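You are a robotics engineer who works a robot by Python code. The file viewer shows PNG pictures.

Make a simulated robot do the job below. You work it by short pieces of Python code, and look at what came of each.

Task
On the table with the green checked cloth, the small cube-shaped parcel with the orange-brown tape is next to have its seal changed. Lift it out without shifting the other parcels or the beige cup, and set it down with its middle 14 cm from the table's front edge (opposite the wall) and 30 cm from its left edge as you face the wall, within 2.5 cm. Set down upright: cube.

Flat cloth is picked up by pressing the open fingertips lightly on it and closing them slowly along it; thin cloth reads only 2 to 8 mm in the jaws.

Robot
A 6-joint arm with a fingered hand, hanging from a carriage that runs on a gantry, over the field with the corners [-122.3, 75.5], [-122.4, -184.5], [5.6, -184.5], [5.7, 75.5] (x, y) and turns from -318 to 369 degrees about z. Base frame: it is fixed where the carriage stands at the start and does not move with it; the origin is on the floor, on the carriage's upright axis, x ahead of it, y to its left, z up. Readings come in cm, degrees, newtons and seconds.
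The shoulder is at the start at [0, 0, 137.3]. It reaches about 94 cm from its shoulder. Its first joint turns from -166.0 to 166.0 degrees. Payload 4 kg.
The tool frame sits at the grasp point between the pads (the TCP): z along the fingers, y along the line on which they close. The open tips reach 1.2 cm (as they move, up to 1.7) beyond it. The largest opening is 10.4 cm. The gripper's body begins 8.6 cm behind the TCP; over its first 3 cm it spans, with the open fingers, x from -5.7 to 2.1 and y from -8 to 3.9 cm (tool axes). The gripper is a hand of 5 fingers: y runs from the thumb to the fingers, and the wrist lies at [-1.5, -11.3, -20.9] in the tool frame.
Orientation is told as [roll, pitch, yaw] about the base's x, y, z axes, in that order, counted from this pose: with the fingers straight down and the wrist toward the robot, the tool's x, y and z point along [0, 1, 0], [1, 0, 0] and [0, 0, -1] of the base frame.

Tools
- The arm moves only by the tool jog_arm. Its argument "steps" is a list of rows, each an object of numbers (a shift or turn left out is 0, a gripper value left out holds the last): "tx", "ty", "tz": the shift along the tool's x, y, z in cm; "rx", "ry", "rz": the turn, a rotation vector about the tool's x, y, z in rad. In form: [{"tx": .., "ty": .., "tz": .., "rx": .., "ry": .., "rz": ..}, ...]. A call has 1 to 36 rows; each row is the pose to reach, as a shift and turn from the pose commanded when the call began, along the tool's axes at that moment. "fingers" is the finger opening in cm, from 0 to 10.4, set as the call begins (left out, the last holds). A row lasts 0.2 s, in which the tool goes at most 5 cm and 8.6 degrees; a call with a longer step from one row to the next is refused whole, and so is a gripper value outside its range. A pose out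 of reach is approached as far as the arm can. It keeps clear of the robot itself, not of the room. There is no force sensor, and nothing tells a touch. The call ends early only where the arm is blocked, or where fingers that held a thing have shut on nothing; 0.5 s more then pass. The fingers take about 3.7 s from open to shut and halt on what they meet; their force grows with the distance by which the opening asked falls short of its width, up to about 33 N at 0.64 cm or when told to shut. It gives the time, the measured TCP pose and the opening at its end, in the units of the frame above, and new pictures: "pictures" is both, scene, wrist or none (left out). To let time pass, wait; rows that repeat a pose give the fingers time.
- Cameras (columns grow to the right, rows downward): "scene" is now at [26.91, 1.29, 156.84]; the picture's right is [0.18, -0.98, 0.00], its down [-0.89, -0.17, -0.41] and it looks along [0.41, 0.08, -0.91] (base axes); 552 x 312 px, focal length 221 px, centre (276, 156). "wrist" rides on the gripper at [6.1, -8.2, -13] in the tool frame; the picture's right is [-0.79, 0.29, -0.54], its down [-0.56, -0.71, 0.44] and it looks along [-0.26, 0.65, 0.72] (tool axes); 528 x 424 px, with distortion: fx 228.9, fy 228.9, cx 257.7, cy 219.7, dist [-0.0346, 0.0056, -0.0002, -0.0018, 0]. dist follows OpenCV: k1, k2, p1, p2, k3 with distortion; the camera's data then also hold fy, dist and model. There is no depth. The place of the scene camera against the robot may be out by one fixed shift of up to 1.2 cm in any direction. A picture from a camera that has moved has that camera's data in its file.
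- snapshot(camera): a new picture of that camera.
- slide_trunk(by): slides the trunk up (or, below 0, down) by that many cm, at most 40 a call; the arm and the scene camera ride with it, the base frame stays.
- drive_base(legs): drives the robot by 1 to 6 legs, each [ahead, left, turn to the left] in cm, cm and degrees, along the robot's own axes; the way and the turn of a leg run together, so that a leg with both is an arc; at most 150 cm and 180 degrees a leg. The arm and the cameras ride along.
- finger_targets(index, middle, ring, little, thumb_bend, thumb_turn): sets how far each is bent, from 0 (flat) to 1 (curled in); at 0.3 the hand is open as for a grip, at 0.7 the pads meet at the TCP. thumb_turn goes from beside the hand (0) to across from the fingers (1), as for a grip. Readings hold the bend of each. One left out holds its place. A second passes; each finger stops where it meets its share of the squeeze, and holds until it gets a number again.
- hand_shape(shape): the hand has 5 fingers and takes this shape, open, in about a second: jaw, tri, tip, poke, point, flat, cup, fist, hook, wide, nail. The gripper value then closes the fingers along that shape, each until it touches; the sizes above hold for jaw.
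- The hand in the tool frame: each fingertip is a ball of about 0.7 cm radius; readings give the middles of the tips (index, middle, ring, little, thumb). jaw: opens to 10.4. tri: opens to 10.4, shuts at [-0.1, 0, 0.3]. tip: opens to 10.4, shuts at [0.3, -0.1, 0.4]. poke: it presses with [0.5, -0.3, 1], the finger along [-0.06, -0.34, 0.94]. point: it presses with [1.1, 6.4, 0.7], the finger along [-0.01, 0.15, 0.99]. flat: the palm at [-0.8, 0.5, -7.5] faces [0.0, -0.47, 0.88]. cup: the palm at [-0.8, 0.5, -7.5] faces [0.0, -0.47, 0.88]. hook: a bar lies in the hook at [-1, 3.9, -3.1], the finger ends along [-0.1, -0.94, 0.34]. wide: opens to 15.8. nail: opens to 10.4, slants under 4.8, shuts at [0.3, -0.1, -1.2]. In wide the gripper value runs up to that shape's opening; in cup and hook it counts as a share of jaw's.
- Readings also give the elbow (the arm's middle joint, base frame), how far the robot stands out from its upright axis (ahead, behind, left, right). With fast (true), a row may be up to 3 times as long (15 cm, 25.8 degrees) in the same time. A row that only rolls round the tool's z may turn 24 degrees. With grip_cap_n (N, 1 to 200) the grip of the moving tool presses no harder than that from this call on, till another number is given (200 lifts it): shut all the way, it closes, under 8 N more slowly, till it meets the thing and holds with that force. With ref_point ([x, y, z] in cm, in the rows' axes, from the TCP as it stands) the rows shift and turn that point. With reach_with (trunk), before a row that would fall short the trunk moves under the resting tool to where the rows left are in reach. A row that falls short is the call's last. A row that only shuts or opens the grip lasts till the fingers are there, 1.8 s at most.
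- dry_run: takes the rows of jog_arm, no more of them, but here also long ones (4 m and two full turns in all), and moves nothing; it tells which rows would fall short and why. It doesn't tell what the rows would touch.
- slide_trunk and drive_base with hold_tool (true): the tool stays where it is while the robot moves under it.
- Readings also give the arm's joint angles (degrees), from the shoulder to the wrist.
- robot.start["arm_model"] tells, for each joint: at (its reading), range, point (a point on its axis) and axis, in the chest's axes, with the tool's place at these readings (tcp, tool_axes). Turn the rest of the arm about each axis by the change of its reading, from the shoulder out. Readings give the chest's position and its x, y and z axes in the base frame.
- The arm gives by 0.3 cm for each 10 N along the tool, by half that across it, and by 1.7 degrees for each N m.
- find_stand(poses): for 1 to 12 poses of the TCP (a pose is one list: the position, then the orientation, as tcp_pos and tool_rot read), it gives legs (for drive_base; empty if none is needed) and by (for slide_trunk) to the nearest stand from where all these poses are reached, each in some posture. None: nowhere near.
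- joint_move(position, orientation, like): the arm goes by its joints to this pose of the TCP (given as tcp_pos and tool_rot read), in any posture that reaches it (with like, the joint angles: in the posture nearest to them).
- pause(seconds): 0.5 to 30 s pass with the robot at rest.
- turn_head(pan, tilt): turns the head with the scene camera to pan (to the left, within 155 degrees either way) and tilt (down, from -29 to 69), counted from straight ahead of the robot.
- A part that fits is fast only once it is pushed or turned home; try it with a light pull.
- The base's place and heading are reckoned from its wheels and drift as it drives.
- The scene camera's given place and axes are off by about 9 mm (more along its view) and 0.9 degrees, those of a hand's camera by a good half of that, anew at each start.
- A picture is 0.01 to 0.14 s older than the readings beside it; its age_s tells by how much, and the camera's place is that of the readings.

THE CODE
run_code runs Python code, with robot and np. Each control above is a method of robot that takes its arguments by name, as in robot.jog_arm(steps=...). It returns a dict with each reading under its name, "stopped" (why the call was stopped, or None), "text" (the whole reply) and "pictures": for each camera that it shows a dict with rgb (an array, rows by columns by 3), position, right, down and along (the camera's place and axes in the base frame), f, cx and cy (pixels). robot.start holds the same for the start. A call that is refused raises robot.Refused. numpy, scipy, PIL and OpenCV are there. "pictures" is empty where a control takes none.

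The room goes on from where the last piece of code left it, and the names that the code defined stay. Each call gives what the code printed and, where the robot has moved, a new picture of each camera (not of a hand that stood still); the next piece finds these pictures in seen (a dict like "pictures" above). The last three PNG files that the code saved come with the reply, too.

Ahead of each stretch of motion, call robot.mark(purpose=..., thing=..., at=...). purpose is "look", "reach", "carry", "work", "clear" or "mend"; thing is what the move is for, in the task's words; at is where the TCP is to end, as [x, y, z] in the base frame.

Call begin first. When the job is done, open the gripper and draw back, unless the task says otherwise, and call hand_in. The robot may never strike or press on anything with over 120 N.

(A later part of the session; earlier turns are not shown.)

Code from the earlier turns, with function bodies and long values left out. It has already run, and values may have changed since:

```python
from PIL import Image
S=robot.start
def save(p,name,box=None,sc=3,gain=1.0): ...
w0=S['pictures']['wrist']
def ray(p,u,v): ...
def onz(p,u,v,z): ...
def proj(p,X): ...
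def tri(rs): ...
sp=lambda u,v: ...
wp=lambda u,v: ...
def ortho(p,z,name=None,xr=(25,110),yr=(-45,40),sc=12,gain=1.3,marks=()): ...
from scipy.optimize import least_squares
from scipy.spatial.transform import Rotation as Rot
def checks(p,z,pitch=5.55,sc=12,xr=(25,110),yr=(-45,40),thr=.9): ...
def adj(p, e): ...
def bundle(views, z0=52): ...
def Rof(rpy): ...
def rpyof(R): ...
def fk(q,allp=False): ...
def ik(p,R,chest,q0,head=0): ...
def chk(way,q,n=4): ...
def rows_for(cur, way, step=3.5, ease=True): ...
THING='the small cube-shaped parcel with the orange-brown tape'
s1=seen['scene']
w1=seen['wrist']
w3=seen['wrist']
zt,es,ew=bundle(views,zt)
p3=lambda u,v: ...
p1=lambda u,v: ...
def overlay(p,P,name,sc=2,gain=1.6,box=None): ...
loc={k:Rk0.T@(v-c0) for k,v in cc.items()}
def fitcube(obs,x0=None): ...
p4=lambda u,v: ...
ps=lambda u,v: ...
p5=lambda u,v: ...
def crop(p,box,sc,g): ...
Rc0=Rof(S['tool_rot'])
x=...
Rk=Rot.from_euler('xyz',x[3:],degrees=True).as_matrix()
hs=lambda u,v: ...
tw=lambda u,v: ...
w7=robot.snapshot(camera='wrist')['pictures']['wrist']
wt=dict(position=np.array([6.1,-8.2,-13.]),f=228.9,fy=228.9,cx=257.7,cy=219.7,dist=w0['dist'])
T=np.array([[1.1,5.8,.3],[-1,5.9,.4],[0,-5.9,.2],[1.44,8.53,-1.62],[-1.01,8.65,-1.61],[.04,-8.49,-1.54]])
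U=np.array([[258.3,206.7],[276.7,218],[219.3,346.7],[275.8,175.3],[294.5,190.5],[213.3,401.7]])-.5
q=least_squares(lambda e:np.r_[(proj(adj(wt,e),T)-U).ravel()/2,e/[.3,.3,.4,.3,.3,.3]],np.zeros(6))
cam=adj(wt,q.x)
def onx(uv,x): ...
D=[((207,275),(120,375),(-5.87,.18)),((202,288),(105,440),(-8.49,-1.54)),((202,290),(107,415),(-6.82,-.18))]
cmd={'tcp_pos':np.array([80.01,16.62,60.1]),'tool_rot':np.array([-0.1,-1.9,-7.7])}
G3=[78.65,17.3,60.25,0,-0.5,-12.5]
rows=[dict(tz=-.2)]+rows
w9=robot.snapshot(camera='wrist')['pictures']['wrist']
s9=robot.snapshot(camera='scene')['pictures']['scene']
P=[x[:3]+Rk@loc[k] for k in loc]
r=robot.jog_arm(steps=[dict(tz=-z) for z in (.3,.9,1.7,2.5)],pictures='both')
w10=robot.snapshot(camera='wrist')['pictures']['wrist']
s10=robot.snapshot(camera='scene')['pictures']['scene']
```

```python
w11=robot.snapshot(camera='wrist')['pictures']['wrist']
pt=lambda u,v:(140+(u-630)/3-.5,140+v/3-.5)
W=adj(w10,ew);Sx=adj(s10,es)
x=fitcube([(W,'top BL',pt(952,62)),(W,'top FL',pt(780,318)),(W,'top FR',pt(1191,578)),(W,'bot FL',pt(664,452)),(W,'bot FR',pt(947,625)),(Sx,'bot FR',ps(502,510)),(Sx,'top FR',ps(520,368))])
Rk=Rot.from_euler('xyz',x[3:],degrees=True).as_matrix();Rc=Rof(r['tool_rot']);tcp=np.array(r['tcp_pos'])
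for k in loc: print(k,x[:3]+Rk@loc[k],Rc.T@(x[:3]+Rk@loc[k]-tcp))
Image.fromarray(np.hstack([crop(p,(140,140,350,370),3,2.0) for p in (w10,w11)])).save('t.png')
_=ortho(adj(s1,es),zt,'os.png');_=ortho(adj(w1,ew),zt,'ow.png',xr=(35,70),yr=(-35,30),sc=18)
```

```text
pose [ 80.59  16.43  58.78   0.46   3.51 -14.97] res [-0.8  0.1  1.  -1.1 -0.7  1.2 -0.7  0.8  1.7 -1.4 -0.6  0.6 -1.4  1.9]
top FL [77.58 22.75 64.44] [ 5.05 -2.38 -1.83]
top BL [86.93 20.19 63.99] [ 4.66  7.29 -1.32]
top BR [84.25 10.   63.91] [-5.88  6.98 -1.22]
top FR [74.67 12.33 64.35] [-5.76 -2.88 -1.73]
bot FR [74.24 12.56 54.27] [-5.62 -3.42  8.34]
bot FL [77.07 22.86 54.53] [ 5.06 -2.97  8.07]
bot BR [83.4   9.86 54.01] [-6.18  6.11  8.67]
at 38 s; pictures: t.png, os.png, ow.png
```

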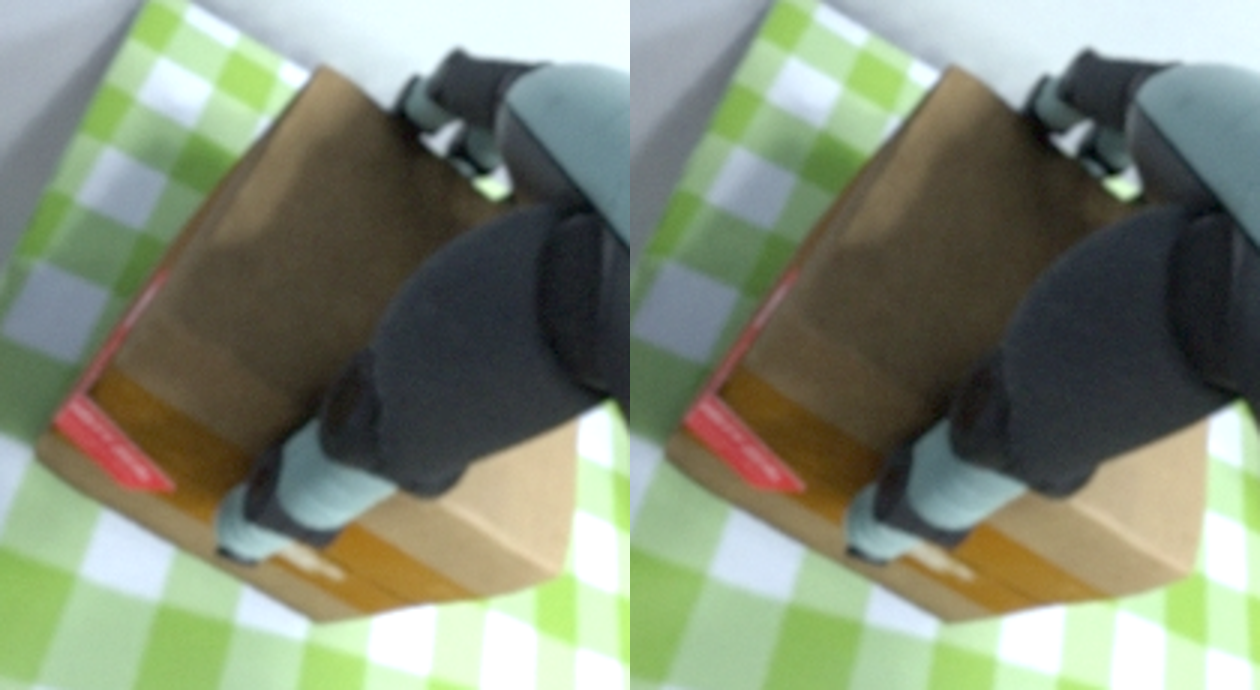

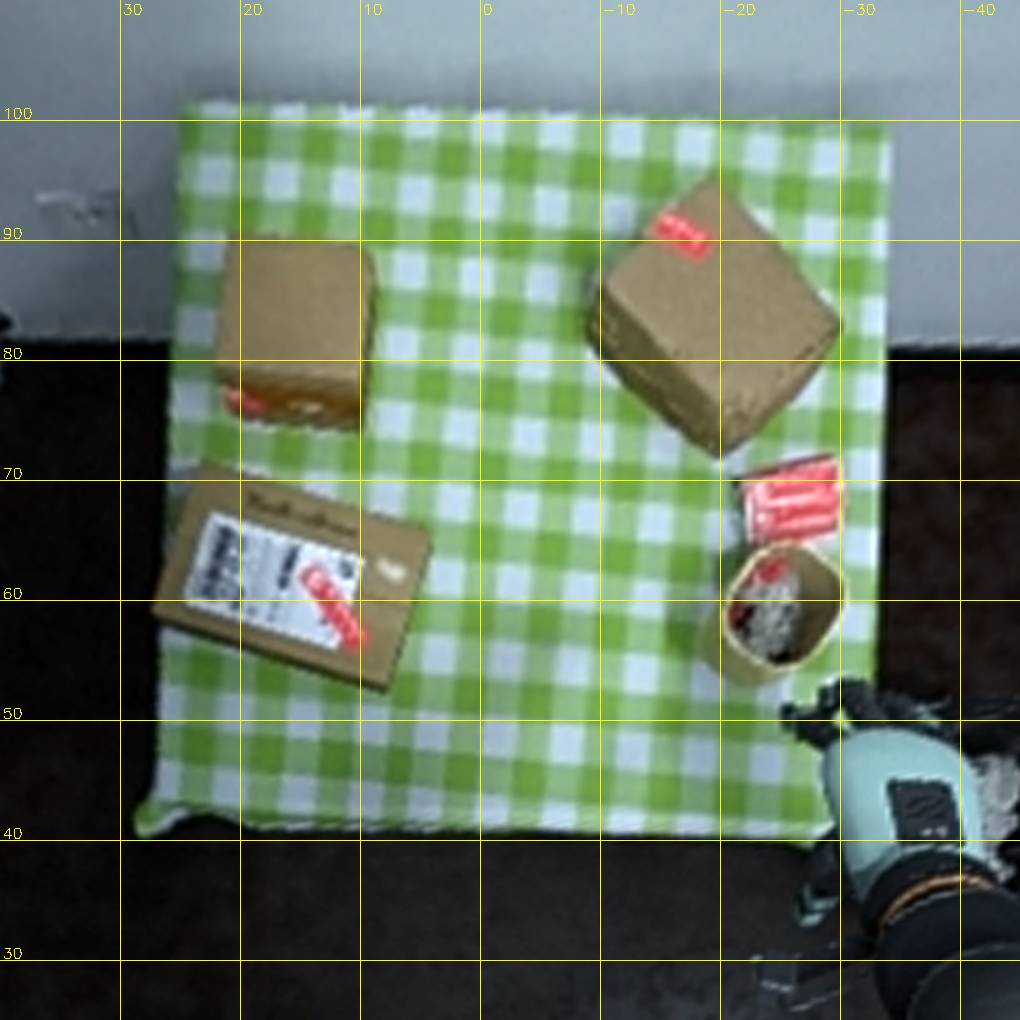

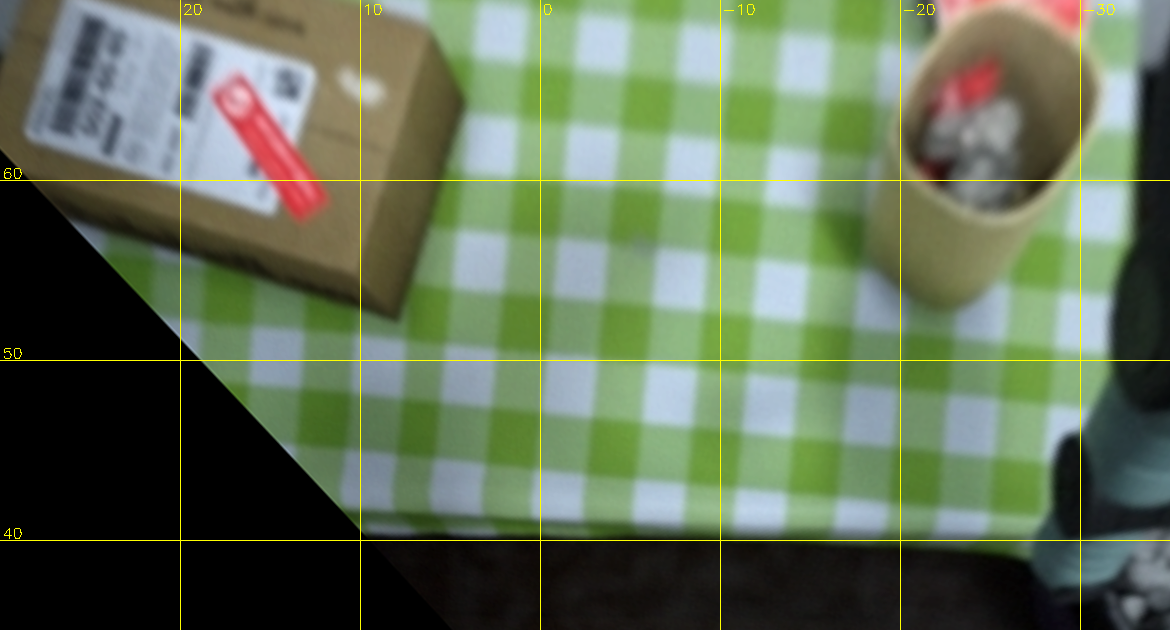

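```python
off=Rc.T@(x[:3]-tcp);Rrel=Rk.T@Rc
def tool_for(c,rpy):
    Rt=Rot.from_euler('xyz',rpy,degrees=True).as_matrix()@Rrel
    return list(np.array(c)-Rt@off)+list(rpyof(Rt))
way=[tool_for([78.3,9.5,62.7],[0,1.5,-11]),tool_for([72,-2,62.7],[0,0,-8]),tool_for([64,-4.6,61.3],[0,0,-8]),tool_for([55.6,-3.7,58.7],[0,0,-8])]
print(np.array(way))
ch=list(r['chest position'])
_=chk([list(tcp)+list(r['tool_rot'])+ch]+[w+ch for w in way],r['joint angles'],3)
rows=rows_for(r,way,2.4);d=robot.dry_run(steps=rows);print(len(rows),d['text'])
```

```text
[[76.31 10.29 66.48 -0.63 -2.4  -8.99]
 [69.87 -1.3  66.42 -0.68 -3.9  -5.99]
 [61.87 -3.9  65.02 -0.68 -3.9  -5.99]
 [53.47 -3.   62.42 -0.68 -3.9  -5.99]]
[ 78.  15.  64.  -0.  -1. -12.   5.   5. 106.] [-14.  47.   0.  52.  32. -60.  -8.] 0.0
[ 77.  13.  65.  -0.  -2. -10.   5.   5. 106.] [-12.  44.   0.  59.  33. -63. -12.] 0.0
[ 76.  10.  66.  -1.  -2.  -9.   5.   5. 106.] [-10.  42.   0.  66.  32. -67. -16.] 0.0
[ 74.   6.  66.  -1.  -3.  -8.   5.   5. 106.] [ -6.  37.   0.  75.  29. -71. -17.] 0.0
[ 72.   3.  66.  -1.  -3.  -7.   5.   5. 106.] [ -0.  32.   0.  82.  19. -74. -13.] 0.0
[ 70.  -1.  66.  -1.  -4.  -6.   5.   5. 106.] [  7.  29.   0.  88.  -1. -76.  -0.] 0.0
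[ 67.  -2.  66.  -1.  -4.  -6.   5.   5. 106.] [ 10.  25.   0.  94. -10. -78.   6.] 0.0
[ 65.  -3.  65.  -1.  -4.  -6.   5.   5. 106.] [ 14.  22.   0.  98. -23. -78.  17.] 0.0
[ 62.  -4.  65.  -1.  -4.  -6.   5.   5. 106.] [ 18.  20.   0. 102. -41. -79.  31.] 0.0
[ 59.  -4.  64.  -1.  -4.  -6.   5.   5. 106.] [ 20.  17.   0. 106. -50. -79.  38.] 0.0
[ 56.  -3.  63.  -1.  -4.  -6.   5.   5. 106.] [ 22.  13.   0. 110. -58. -78.  44.] 0.0
[ 53.  -3.  62.  -1.  -4.  -6.   5.   5. 106.] [ 24.  10.   0. 114. -64. -77.  49.] 0.0
22 every row is in reach
fingertips at the last pose, as now bent (base frame): [[61.4, -2.4, 64.1], [60.8, -4.7, 63.7], [60.6, -7.0, 64.1], [59.3, -9.2, 65.6], [49.3, -2.1, 61.5]]
at 38 s; pictures: scene, wrist
```

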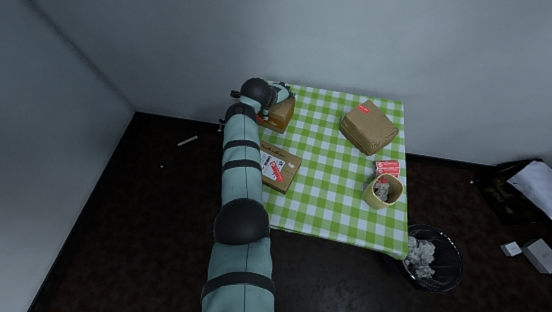

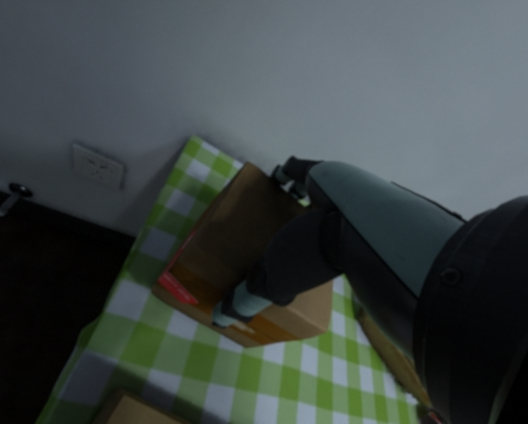

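```python
way=[tool_for([78.3,9.5,62.9],[0,1.5,-12.5]),tool_for([72,-2,62.9],[0,0,-11]),tool_for([64,-4.6,61.3],[0,0,-11]),tool_for([55.6,-3.7,58.5],[0,0,-11])]
rows=rows_for(r,way,2.4);d=robot.dry_run(steps=rows);print(d['text'])
if 'every row' in d['text']:
    robot.mark(purpose='carry',thing=THING,at=[float(v) for v in tool_for([55.6,-3.7,56.65],[0,0,-11])[:3]])
    r=robot.jog_arm(steps=rows,pictures='both');print(r['text'],np.array(way[-1]))
    w12=robot.snapshot(camera='wrist')['pictures']['wrist'];s12=robot.snapshot(camera='scene')['pictures']['scene']
    Rc=Rof(r['tool_rot']);tcp=np.array(r['tcp_pos']);cen=tcp+Rc@off;print(cen)
    P=[cen+Rc@Rrel.T@loc[k] for k in loc]
    overlay(adj(w12,ew),P,'ov.png',4,1.8,(110,110,380,424));_=ortho(adj(s12,es),zt,'os.png')
```

```text
every row is in reach
fingertips at the last pose, as now bent (base frame): [[61.5, -2.8, 63.9], [60.7, -5.0, 63.5], [60.4, -7.3, 63.9], [59.0, -9.4, 65.4], [49.4, -1.8, 61.3]]
t: 42.5
tcp_pos: [53.42, -2.82, 62.24]
tool_rot: [-0.8, -4.0, -8.8]
grip_width: 10.79
shape: fingers
bend: [0.16, 0.21, 0.18, 0.1, 0.33, 0.97]
fingertips: [[1.31, 8.0, -1.1], [-1.0, 7.58, -0.68], [-3.31, 7.7, -1.1], [-5.79, 6.8, -2.84], [0.38, -4.11, 0.65]]
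joint angles: [17.5, 4.9, 0.0, 116.5, -28.3, -79.4, 20.8]
elbow: [11.77, 3.2, 69.0]
joints allow a turn about the tool's z of: [0.0, 0.0]
trunk travel left (down, up): [-1.4, 58.4]
robot x, y, heading: [5.48, 5.61, 0.2]
stands out: [57.0, 9.4, 9.4, 15.6]
chest position: [5.41, 5.05, 106.4]
chest axes: [[1.0, 0.0, 0.0], [0.0, 1.0, 0.0], [0.0, 0.0, 1.0]]
head pan, tilt: [10.6, 65.6] [53.51 -2.89 62.22 -0.68 -3.9  -8.99]
[55.52 -3.63 58.52]
at 42 s; pictures: scene, wrist, ov.png, os.png
```

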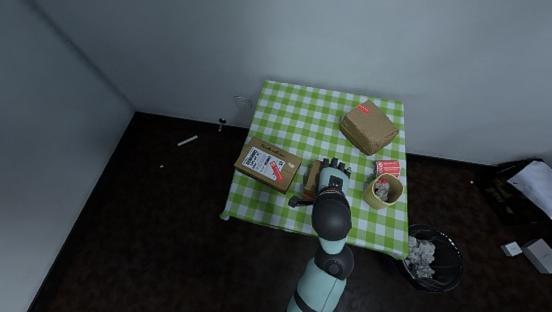

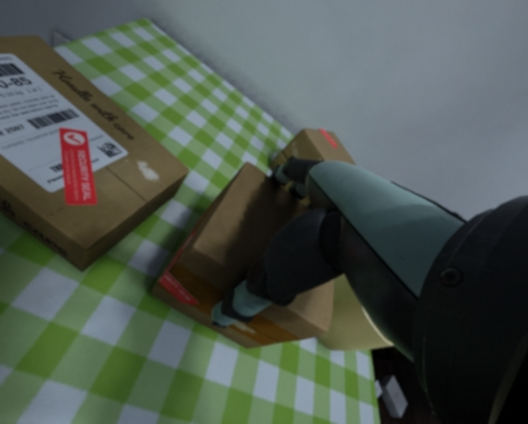

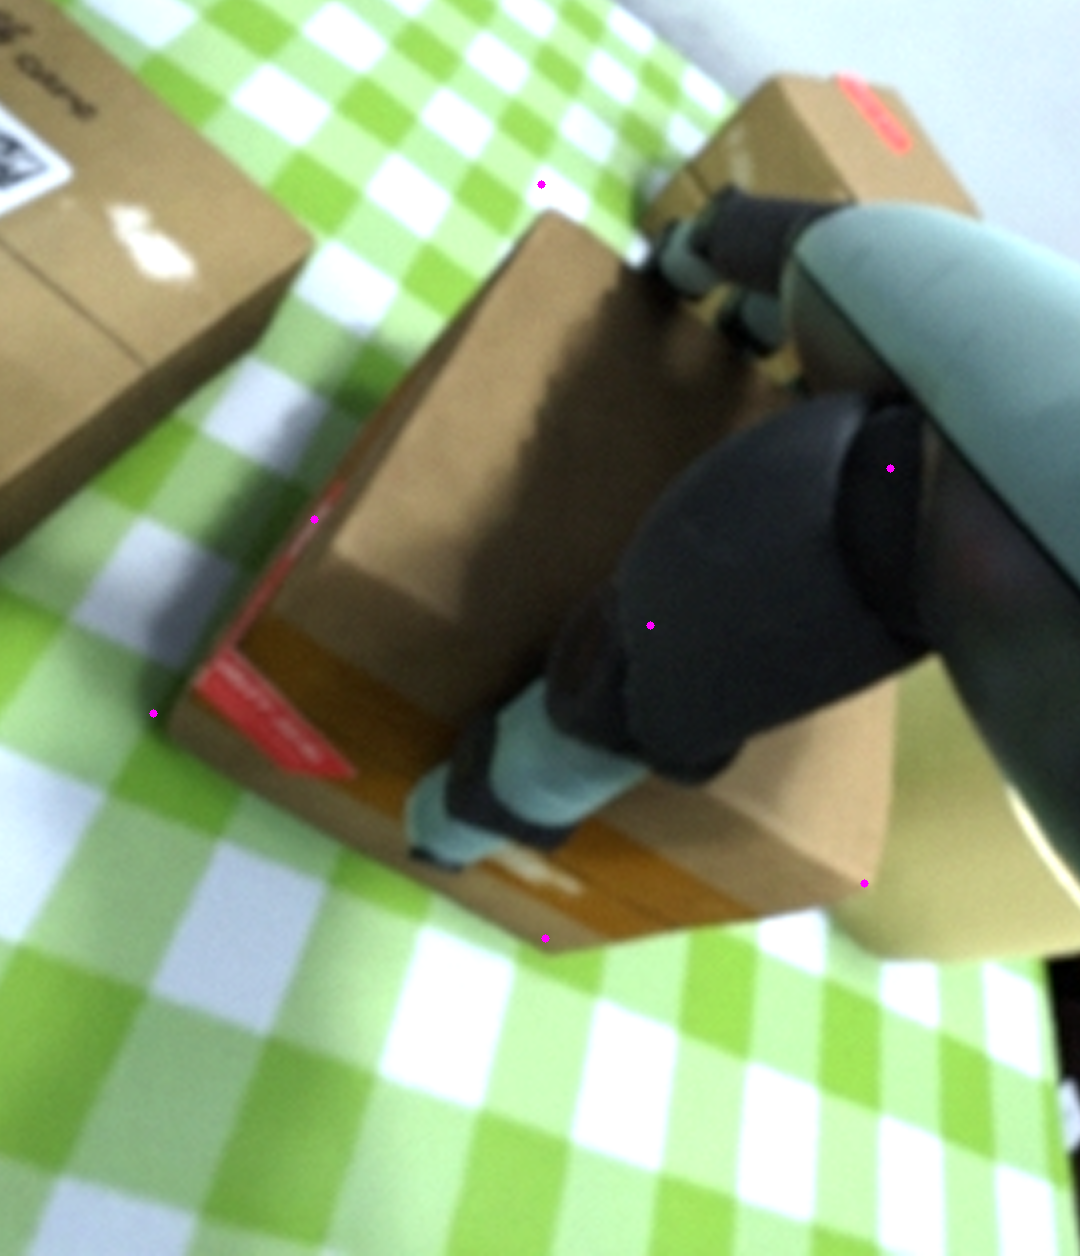

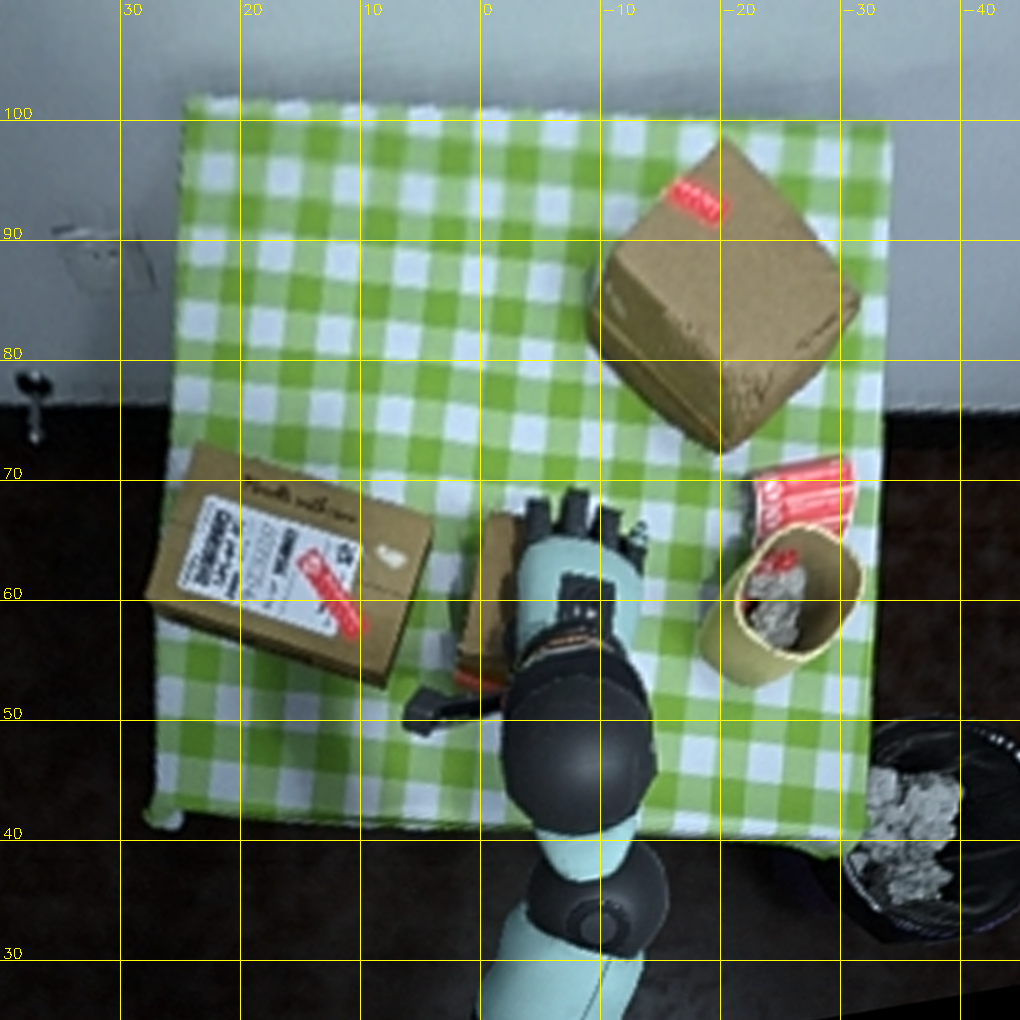

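```python
tg=list(np.array(r['tcp_pos'])+[.15,.05,-2.0])+list(r['tool_rot'])
r=robot.jog_arm(steps=rows_for(r,[tg],.65),pictures='both');print(r['text'],np.array(tg))
w13=robot.snapshot(camera='wrist')['pictures']['wrist']
Image.fromarray(np.hstack([crop(p,(120,140,350,390),3,1.6) for p in (w12,w13)])).save('t.png')
```

```text
t: 43.9
tcp_pos: [53.71, -2.65, 60.43]
tool_rot: [-0.8, -4.3, -8.9]
grip_width: 10.8
shape: fingers
bend: [0.16, 0.2, 0.17, 0.1, 0.33, 0.97]
fingertips: [[1.33, 7.98, -1.17], [-1.0, 7.58, -0.68], [-3.31, 7.7, -1.1], [-5.79, 6.8, -2.84], [0.26, -4.09, 0.56]]
joint angles: [13.2, 2.9, 0.0, 114.6, -9.0, -76.1, 5.0]
elbow: [10.92, 3.96, 68.68]
joints allow a turn about the tool's z of: [0.0, 0.0]
trunk travel left (down, up): [-1.4, 58.4]
robot x, y, heading: [5.48, 5.61, 0.2]
stands out: [57.3, 9.4, 9.4, 15.5]
chest position: [5.41, 5.25, 106.4]
chest axes: [[1.0, 0.0, 0.0006], [0.0, 1.0, -0.0002], [-0.0006, 0.0002, 1.0]]
head pan, tilt: [10.6, 65.6] [53.57 -2.77 60.24 -0.8  -4.   -8.8 ]
at 44 s; pictures: scene, wrist, t.png
```

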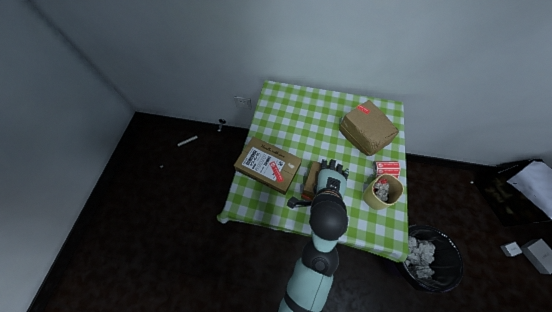

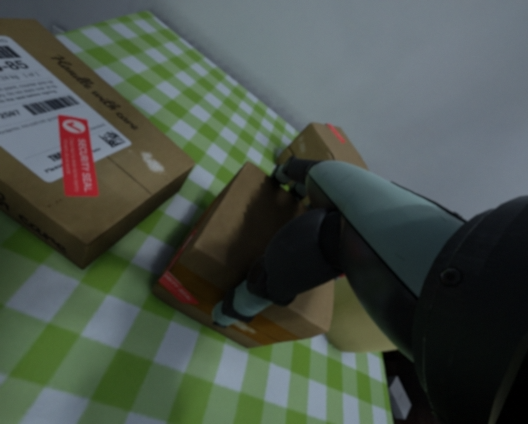

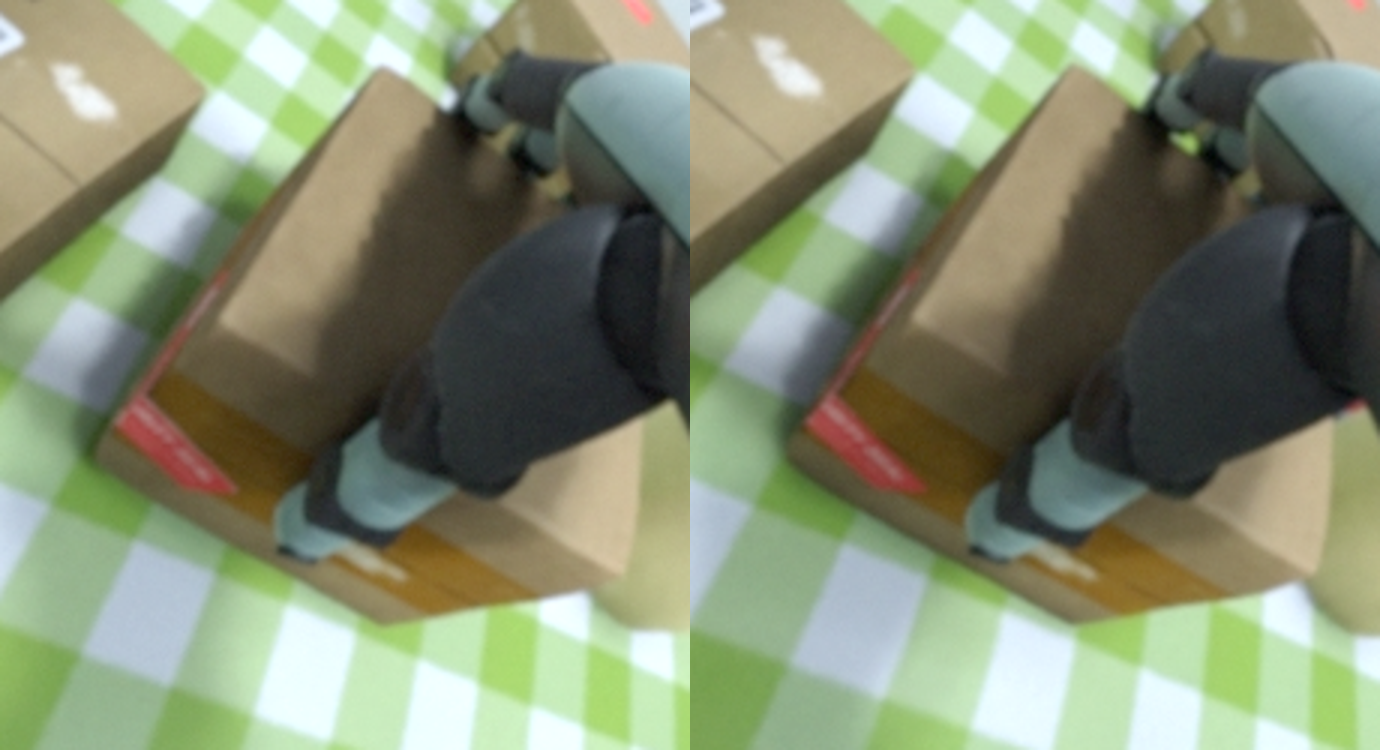

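```python
robot.mark(purpose='clear',thing=THING,at=[53.6,-2.7,78.3])
r=robot.hand_shape(shape='wide');print(r['tcp_pos'],r['grip_width'],r['fingertips'])
if r['grip_width']>14 and not r['stopped']:
    r=robot.slide_trunk(by=18);print(r['text'])
w14=robot.snapshot(camera='wrist')['pictures']['wrist'];s14=robot.snapshot(camera='scene')['pictures']['scene']
save(w14,'w14.png',(60,200,300,424),5,1.5);_=ortho(adj(w14,ew),zt,'ow.png');_=ortho(adj(s14,es),zt,'os.png')
```

```text
[53.55, -2.71, 60.24] 12.69 [[1.47, 8.35, -1.54], [-0.98, 8.0, -1.01], [-3.33, 8.08, -1.34], [-5.86, 7.03, -3.11], [0.25, -4.48, 0.55]]
at 45 s; pictures: scene, wrist, w14.png, ow.png, os.png
```

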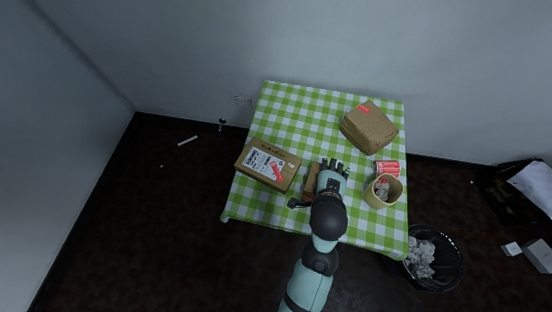

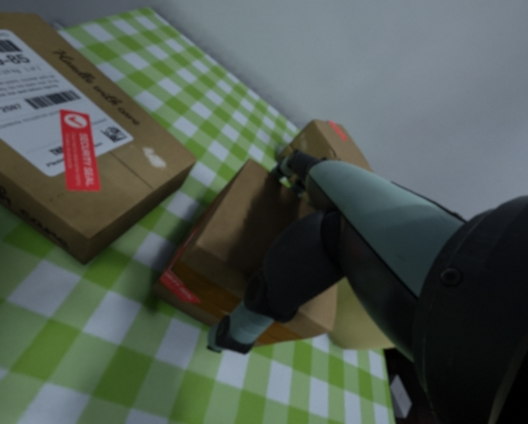

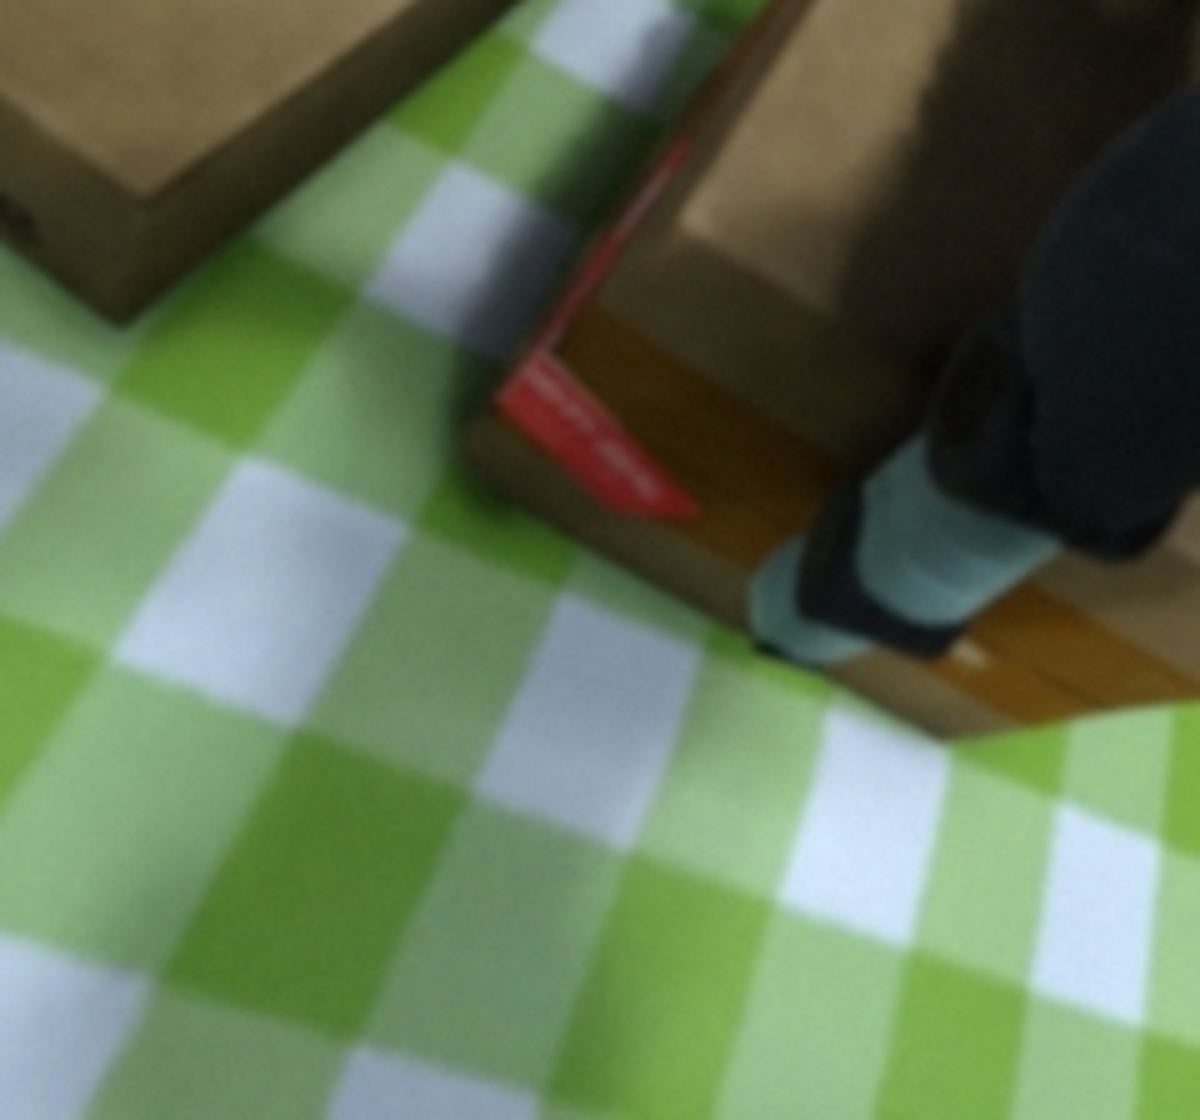

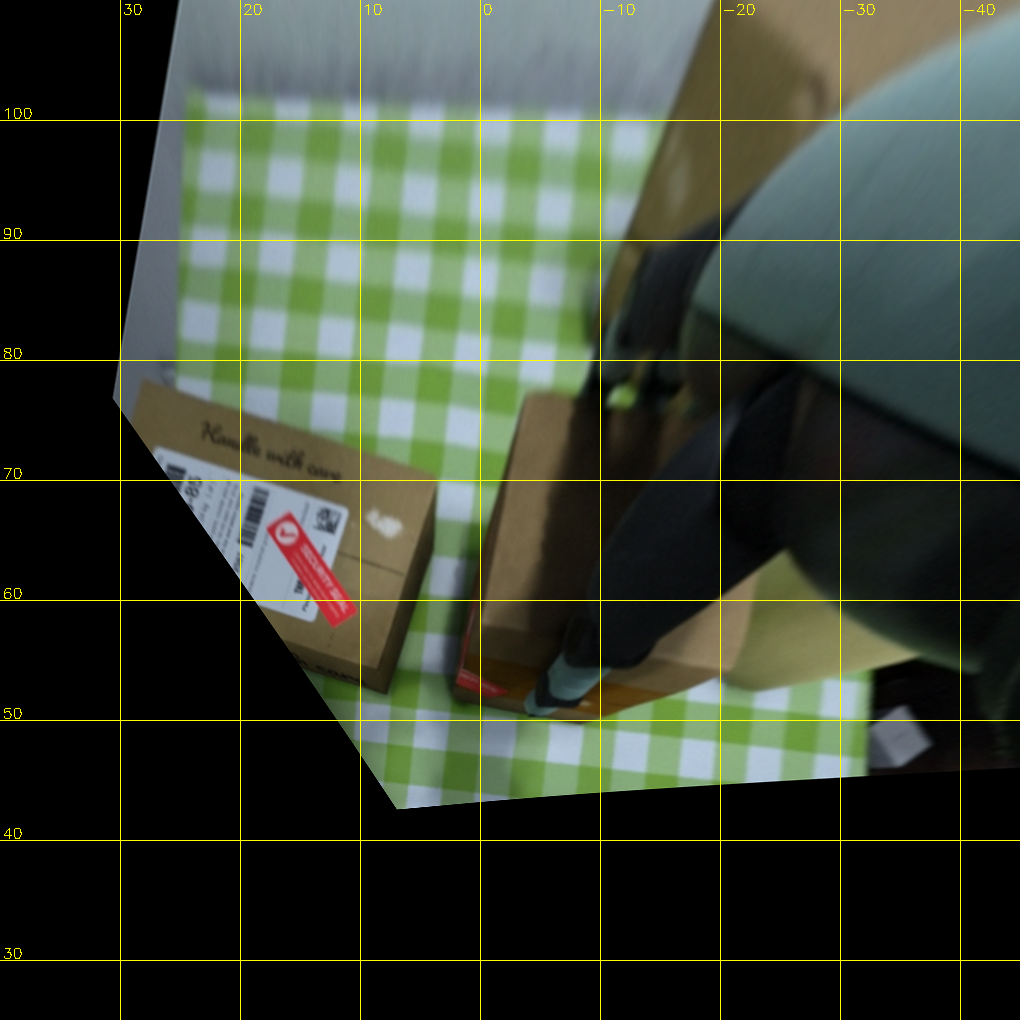

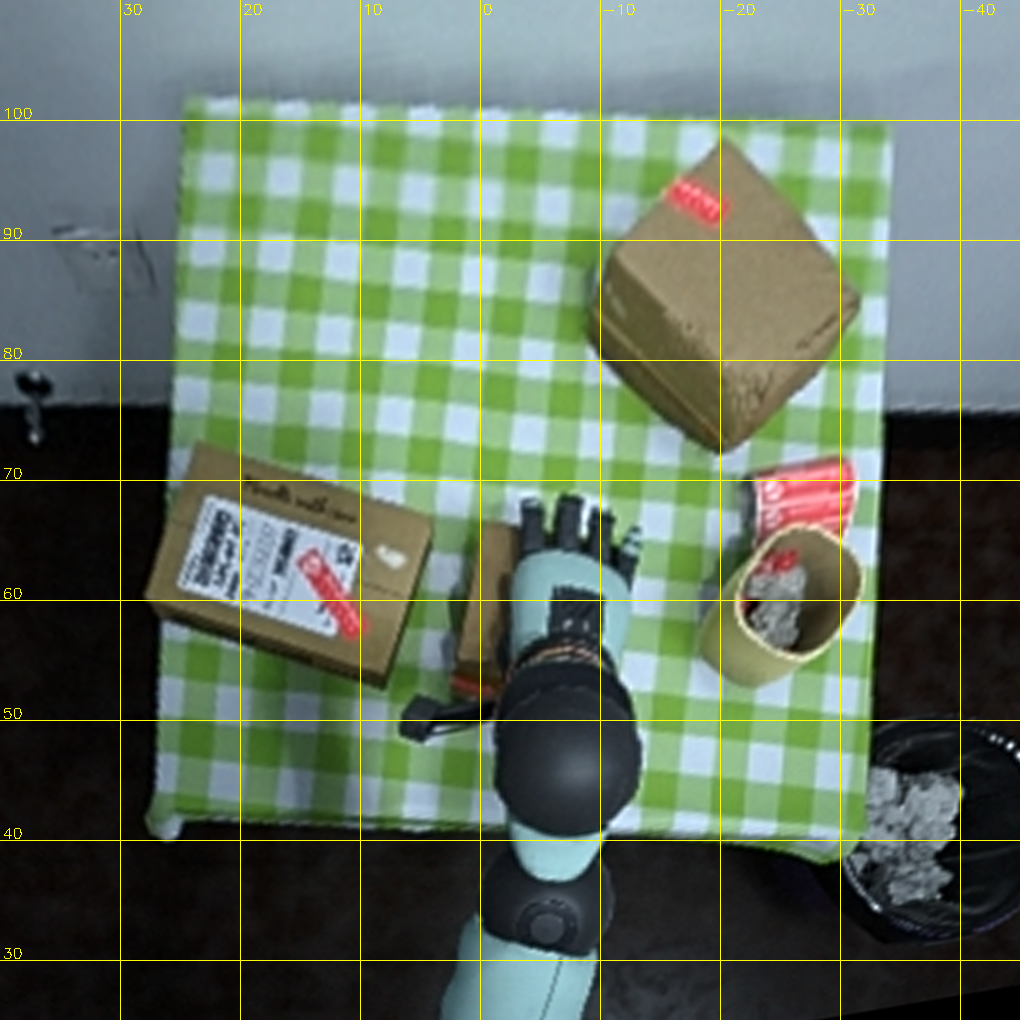

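```python
r=robot.slide_trunk(by=18);print(r['text'])
w14=robot.snapshot(camera='wrist')['pictures']['wrist'];s14=robot.snapshot(camera='scene')['pictures']['scene']
save(w14,'w14.png',(80,170,280,370),5,1.5);_=ortho(adj(w14,ew),zt,'ow.png');_=ortho(adj(w14,ew),62.1,'ot.png',xr=(44,68),yr=(-16,8),sc=36,gain=1.6,marks=[(55.6,-3.7)])
```

```text
t: 49.8
tcp_pos: [53.52, -2.66, 78.14]
tool_rot: [-0.9, -4.0, -8.9]
grip_width: 15.47
shape: wide
bend: [0.11, 0.14, 0.1, 0.0, 0.0, 0.96]
fingertips: [[1.42, 8.49, -1.67], [-1.01, 8.66, -1.61], [-3.45, 8.65, -2.06], [-5.98, 7.78, -4.13], [0.02, -8.47, -1.4]]
joint angles: [13.2, 2.7, 0.0, 114.2, -8.6, -75.8, 4.5]
elbow: [10.66, 3.78, 86.88]
trunk travel left (down, up): [-19.4, 40.4]
robot x, y, heading: [5.48, 5.61, 0.2]
stands out: [57.7, 9.4, 9.4, 15.9]
chest position: [5.27, 5.21, 124.28]
chest axes: [[1.0, 0.0, 0.0], [0.0, 1.0, 0.0], [0.0, 0.0, 1.0]]
head pan, tilt: [10.6, 65.6]
at 50 s; pictures: scene, wrist, w14.png, ow.png, ot.png
```

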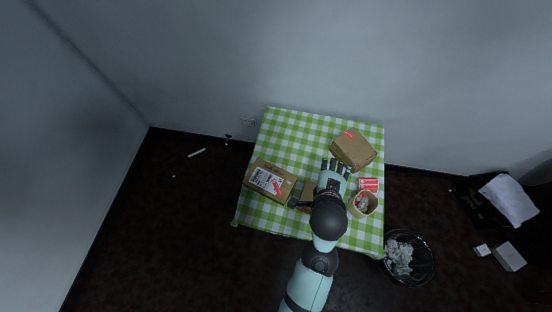

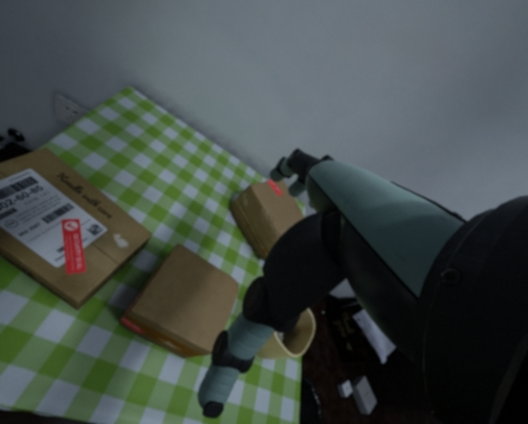

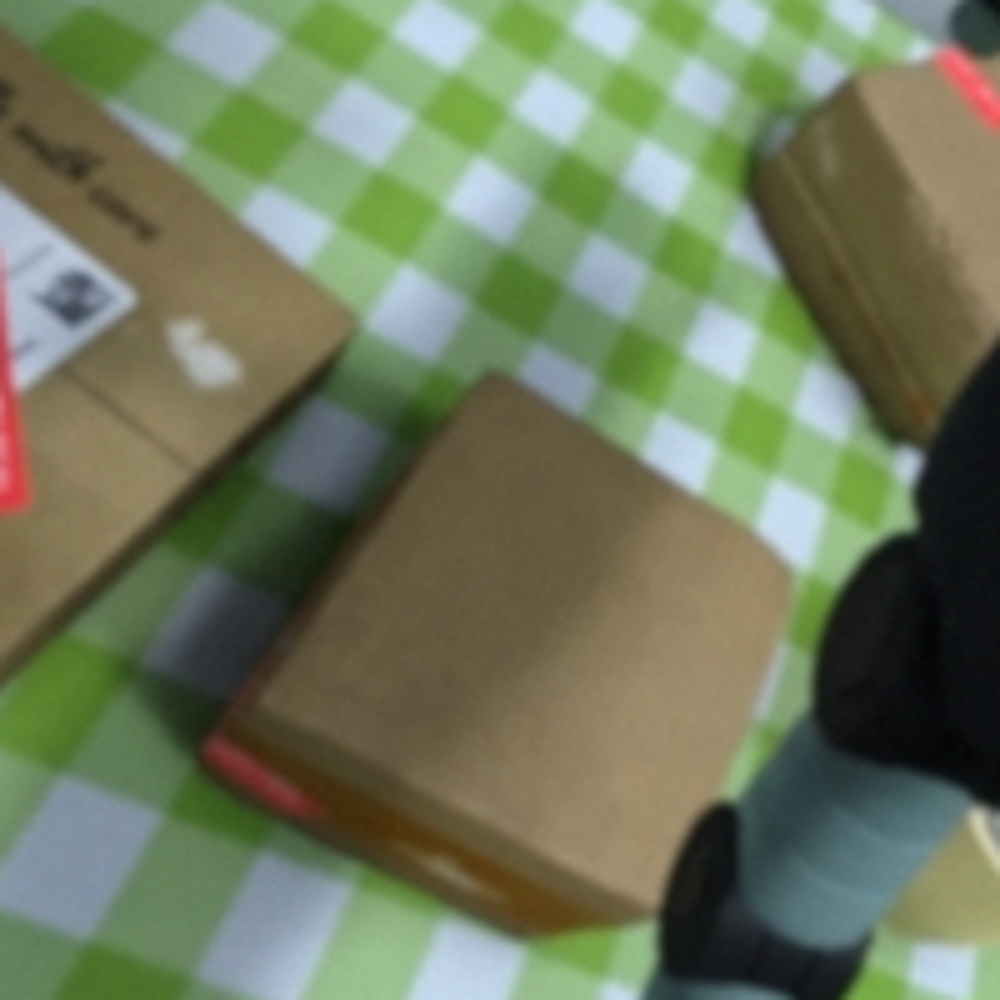

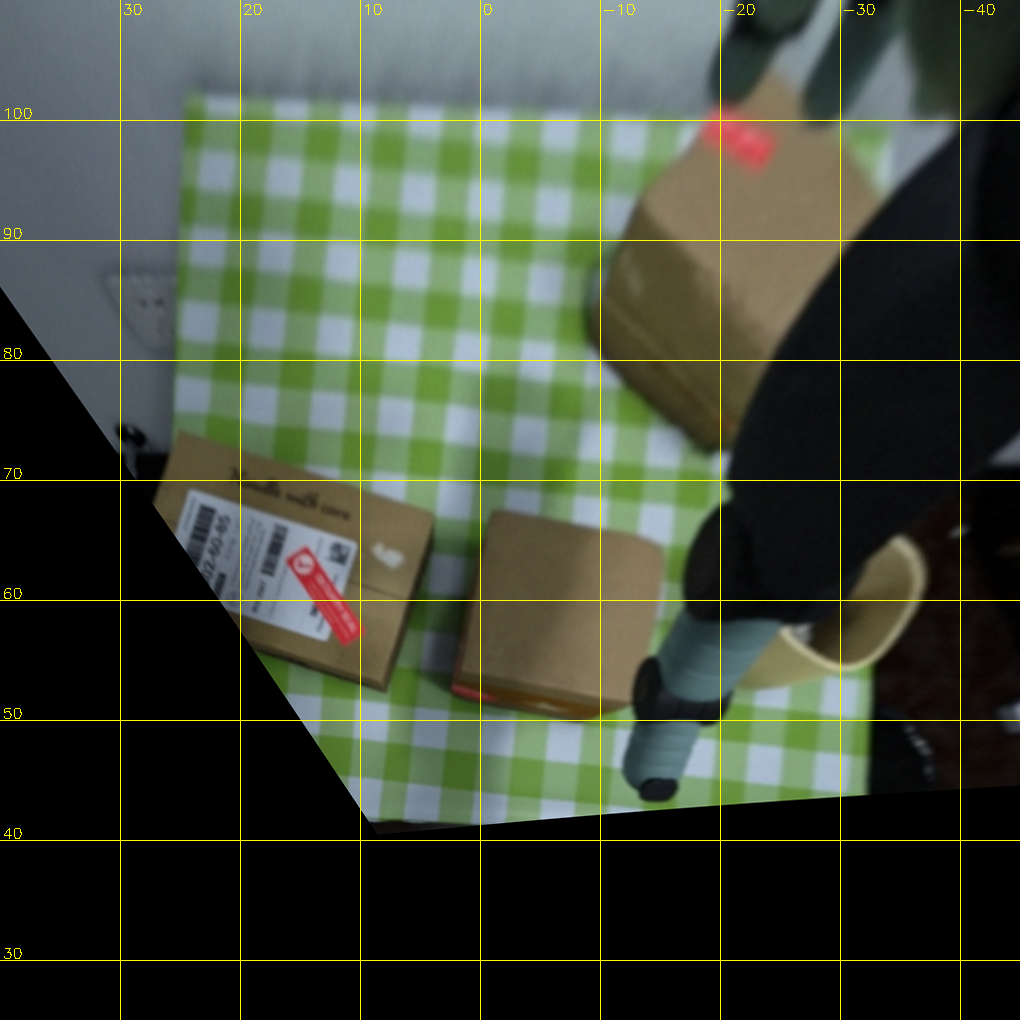

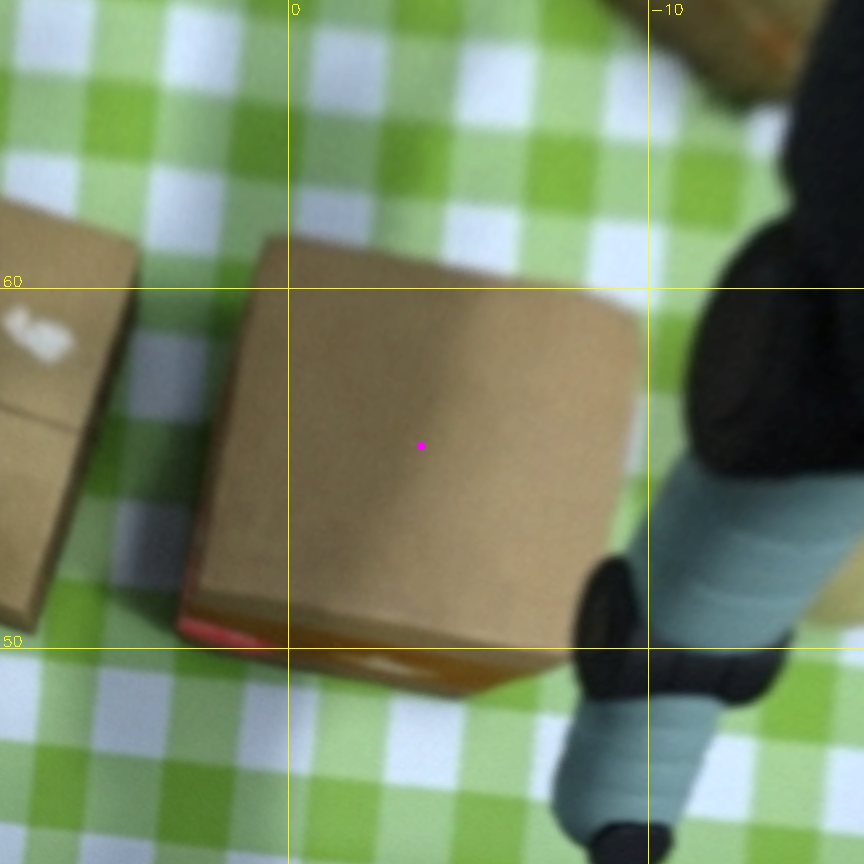

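Request:
hand_in()

```text
Handed in.
```

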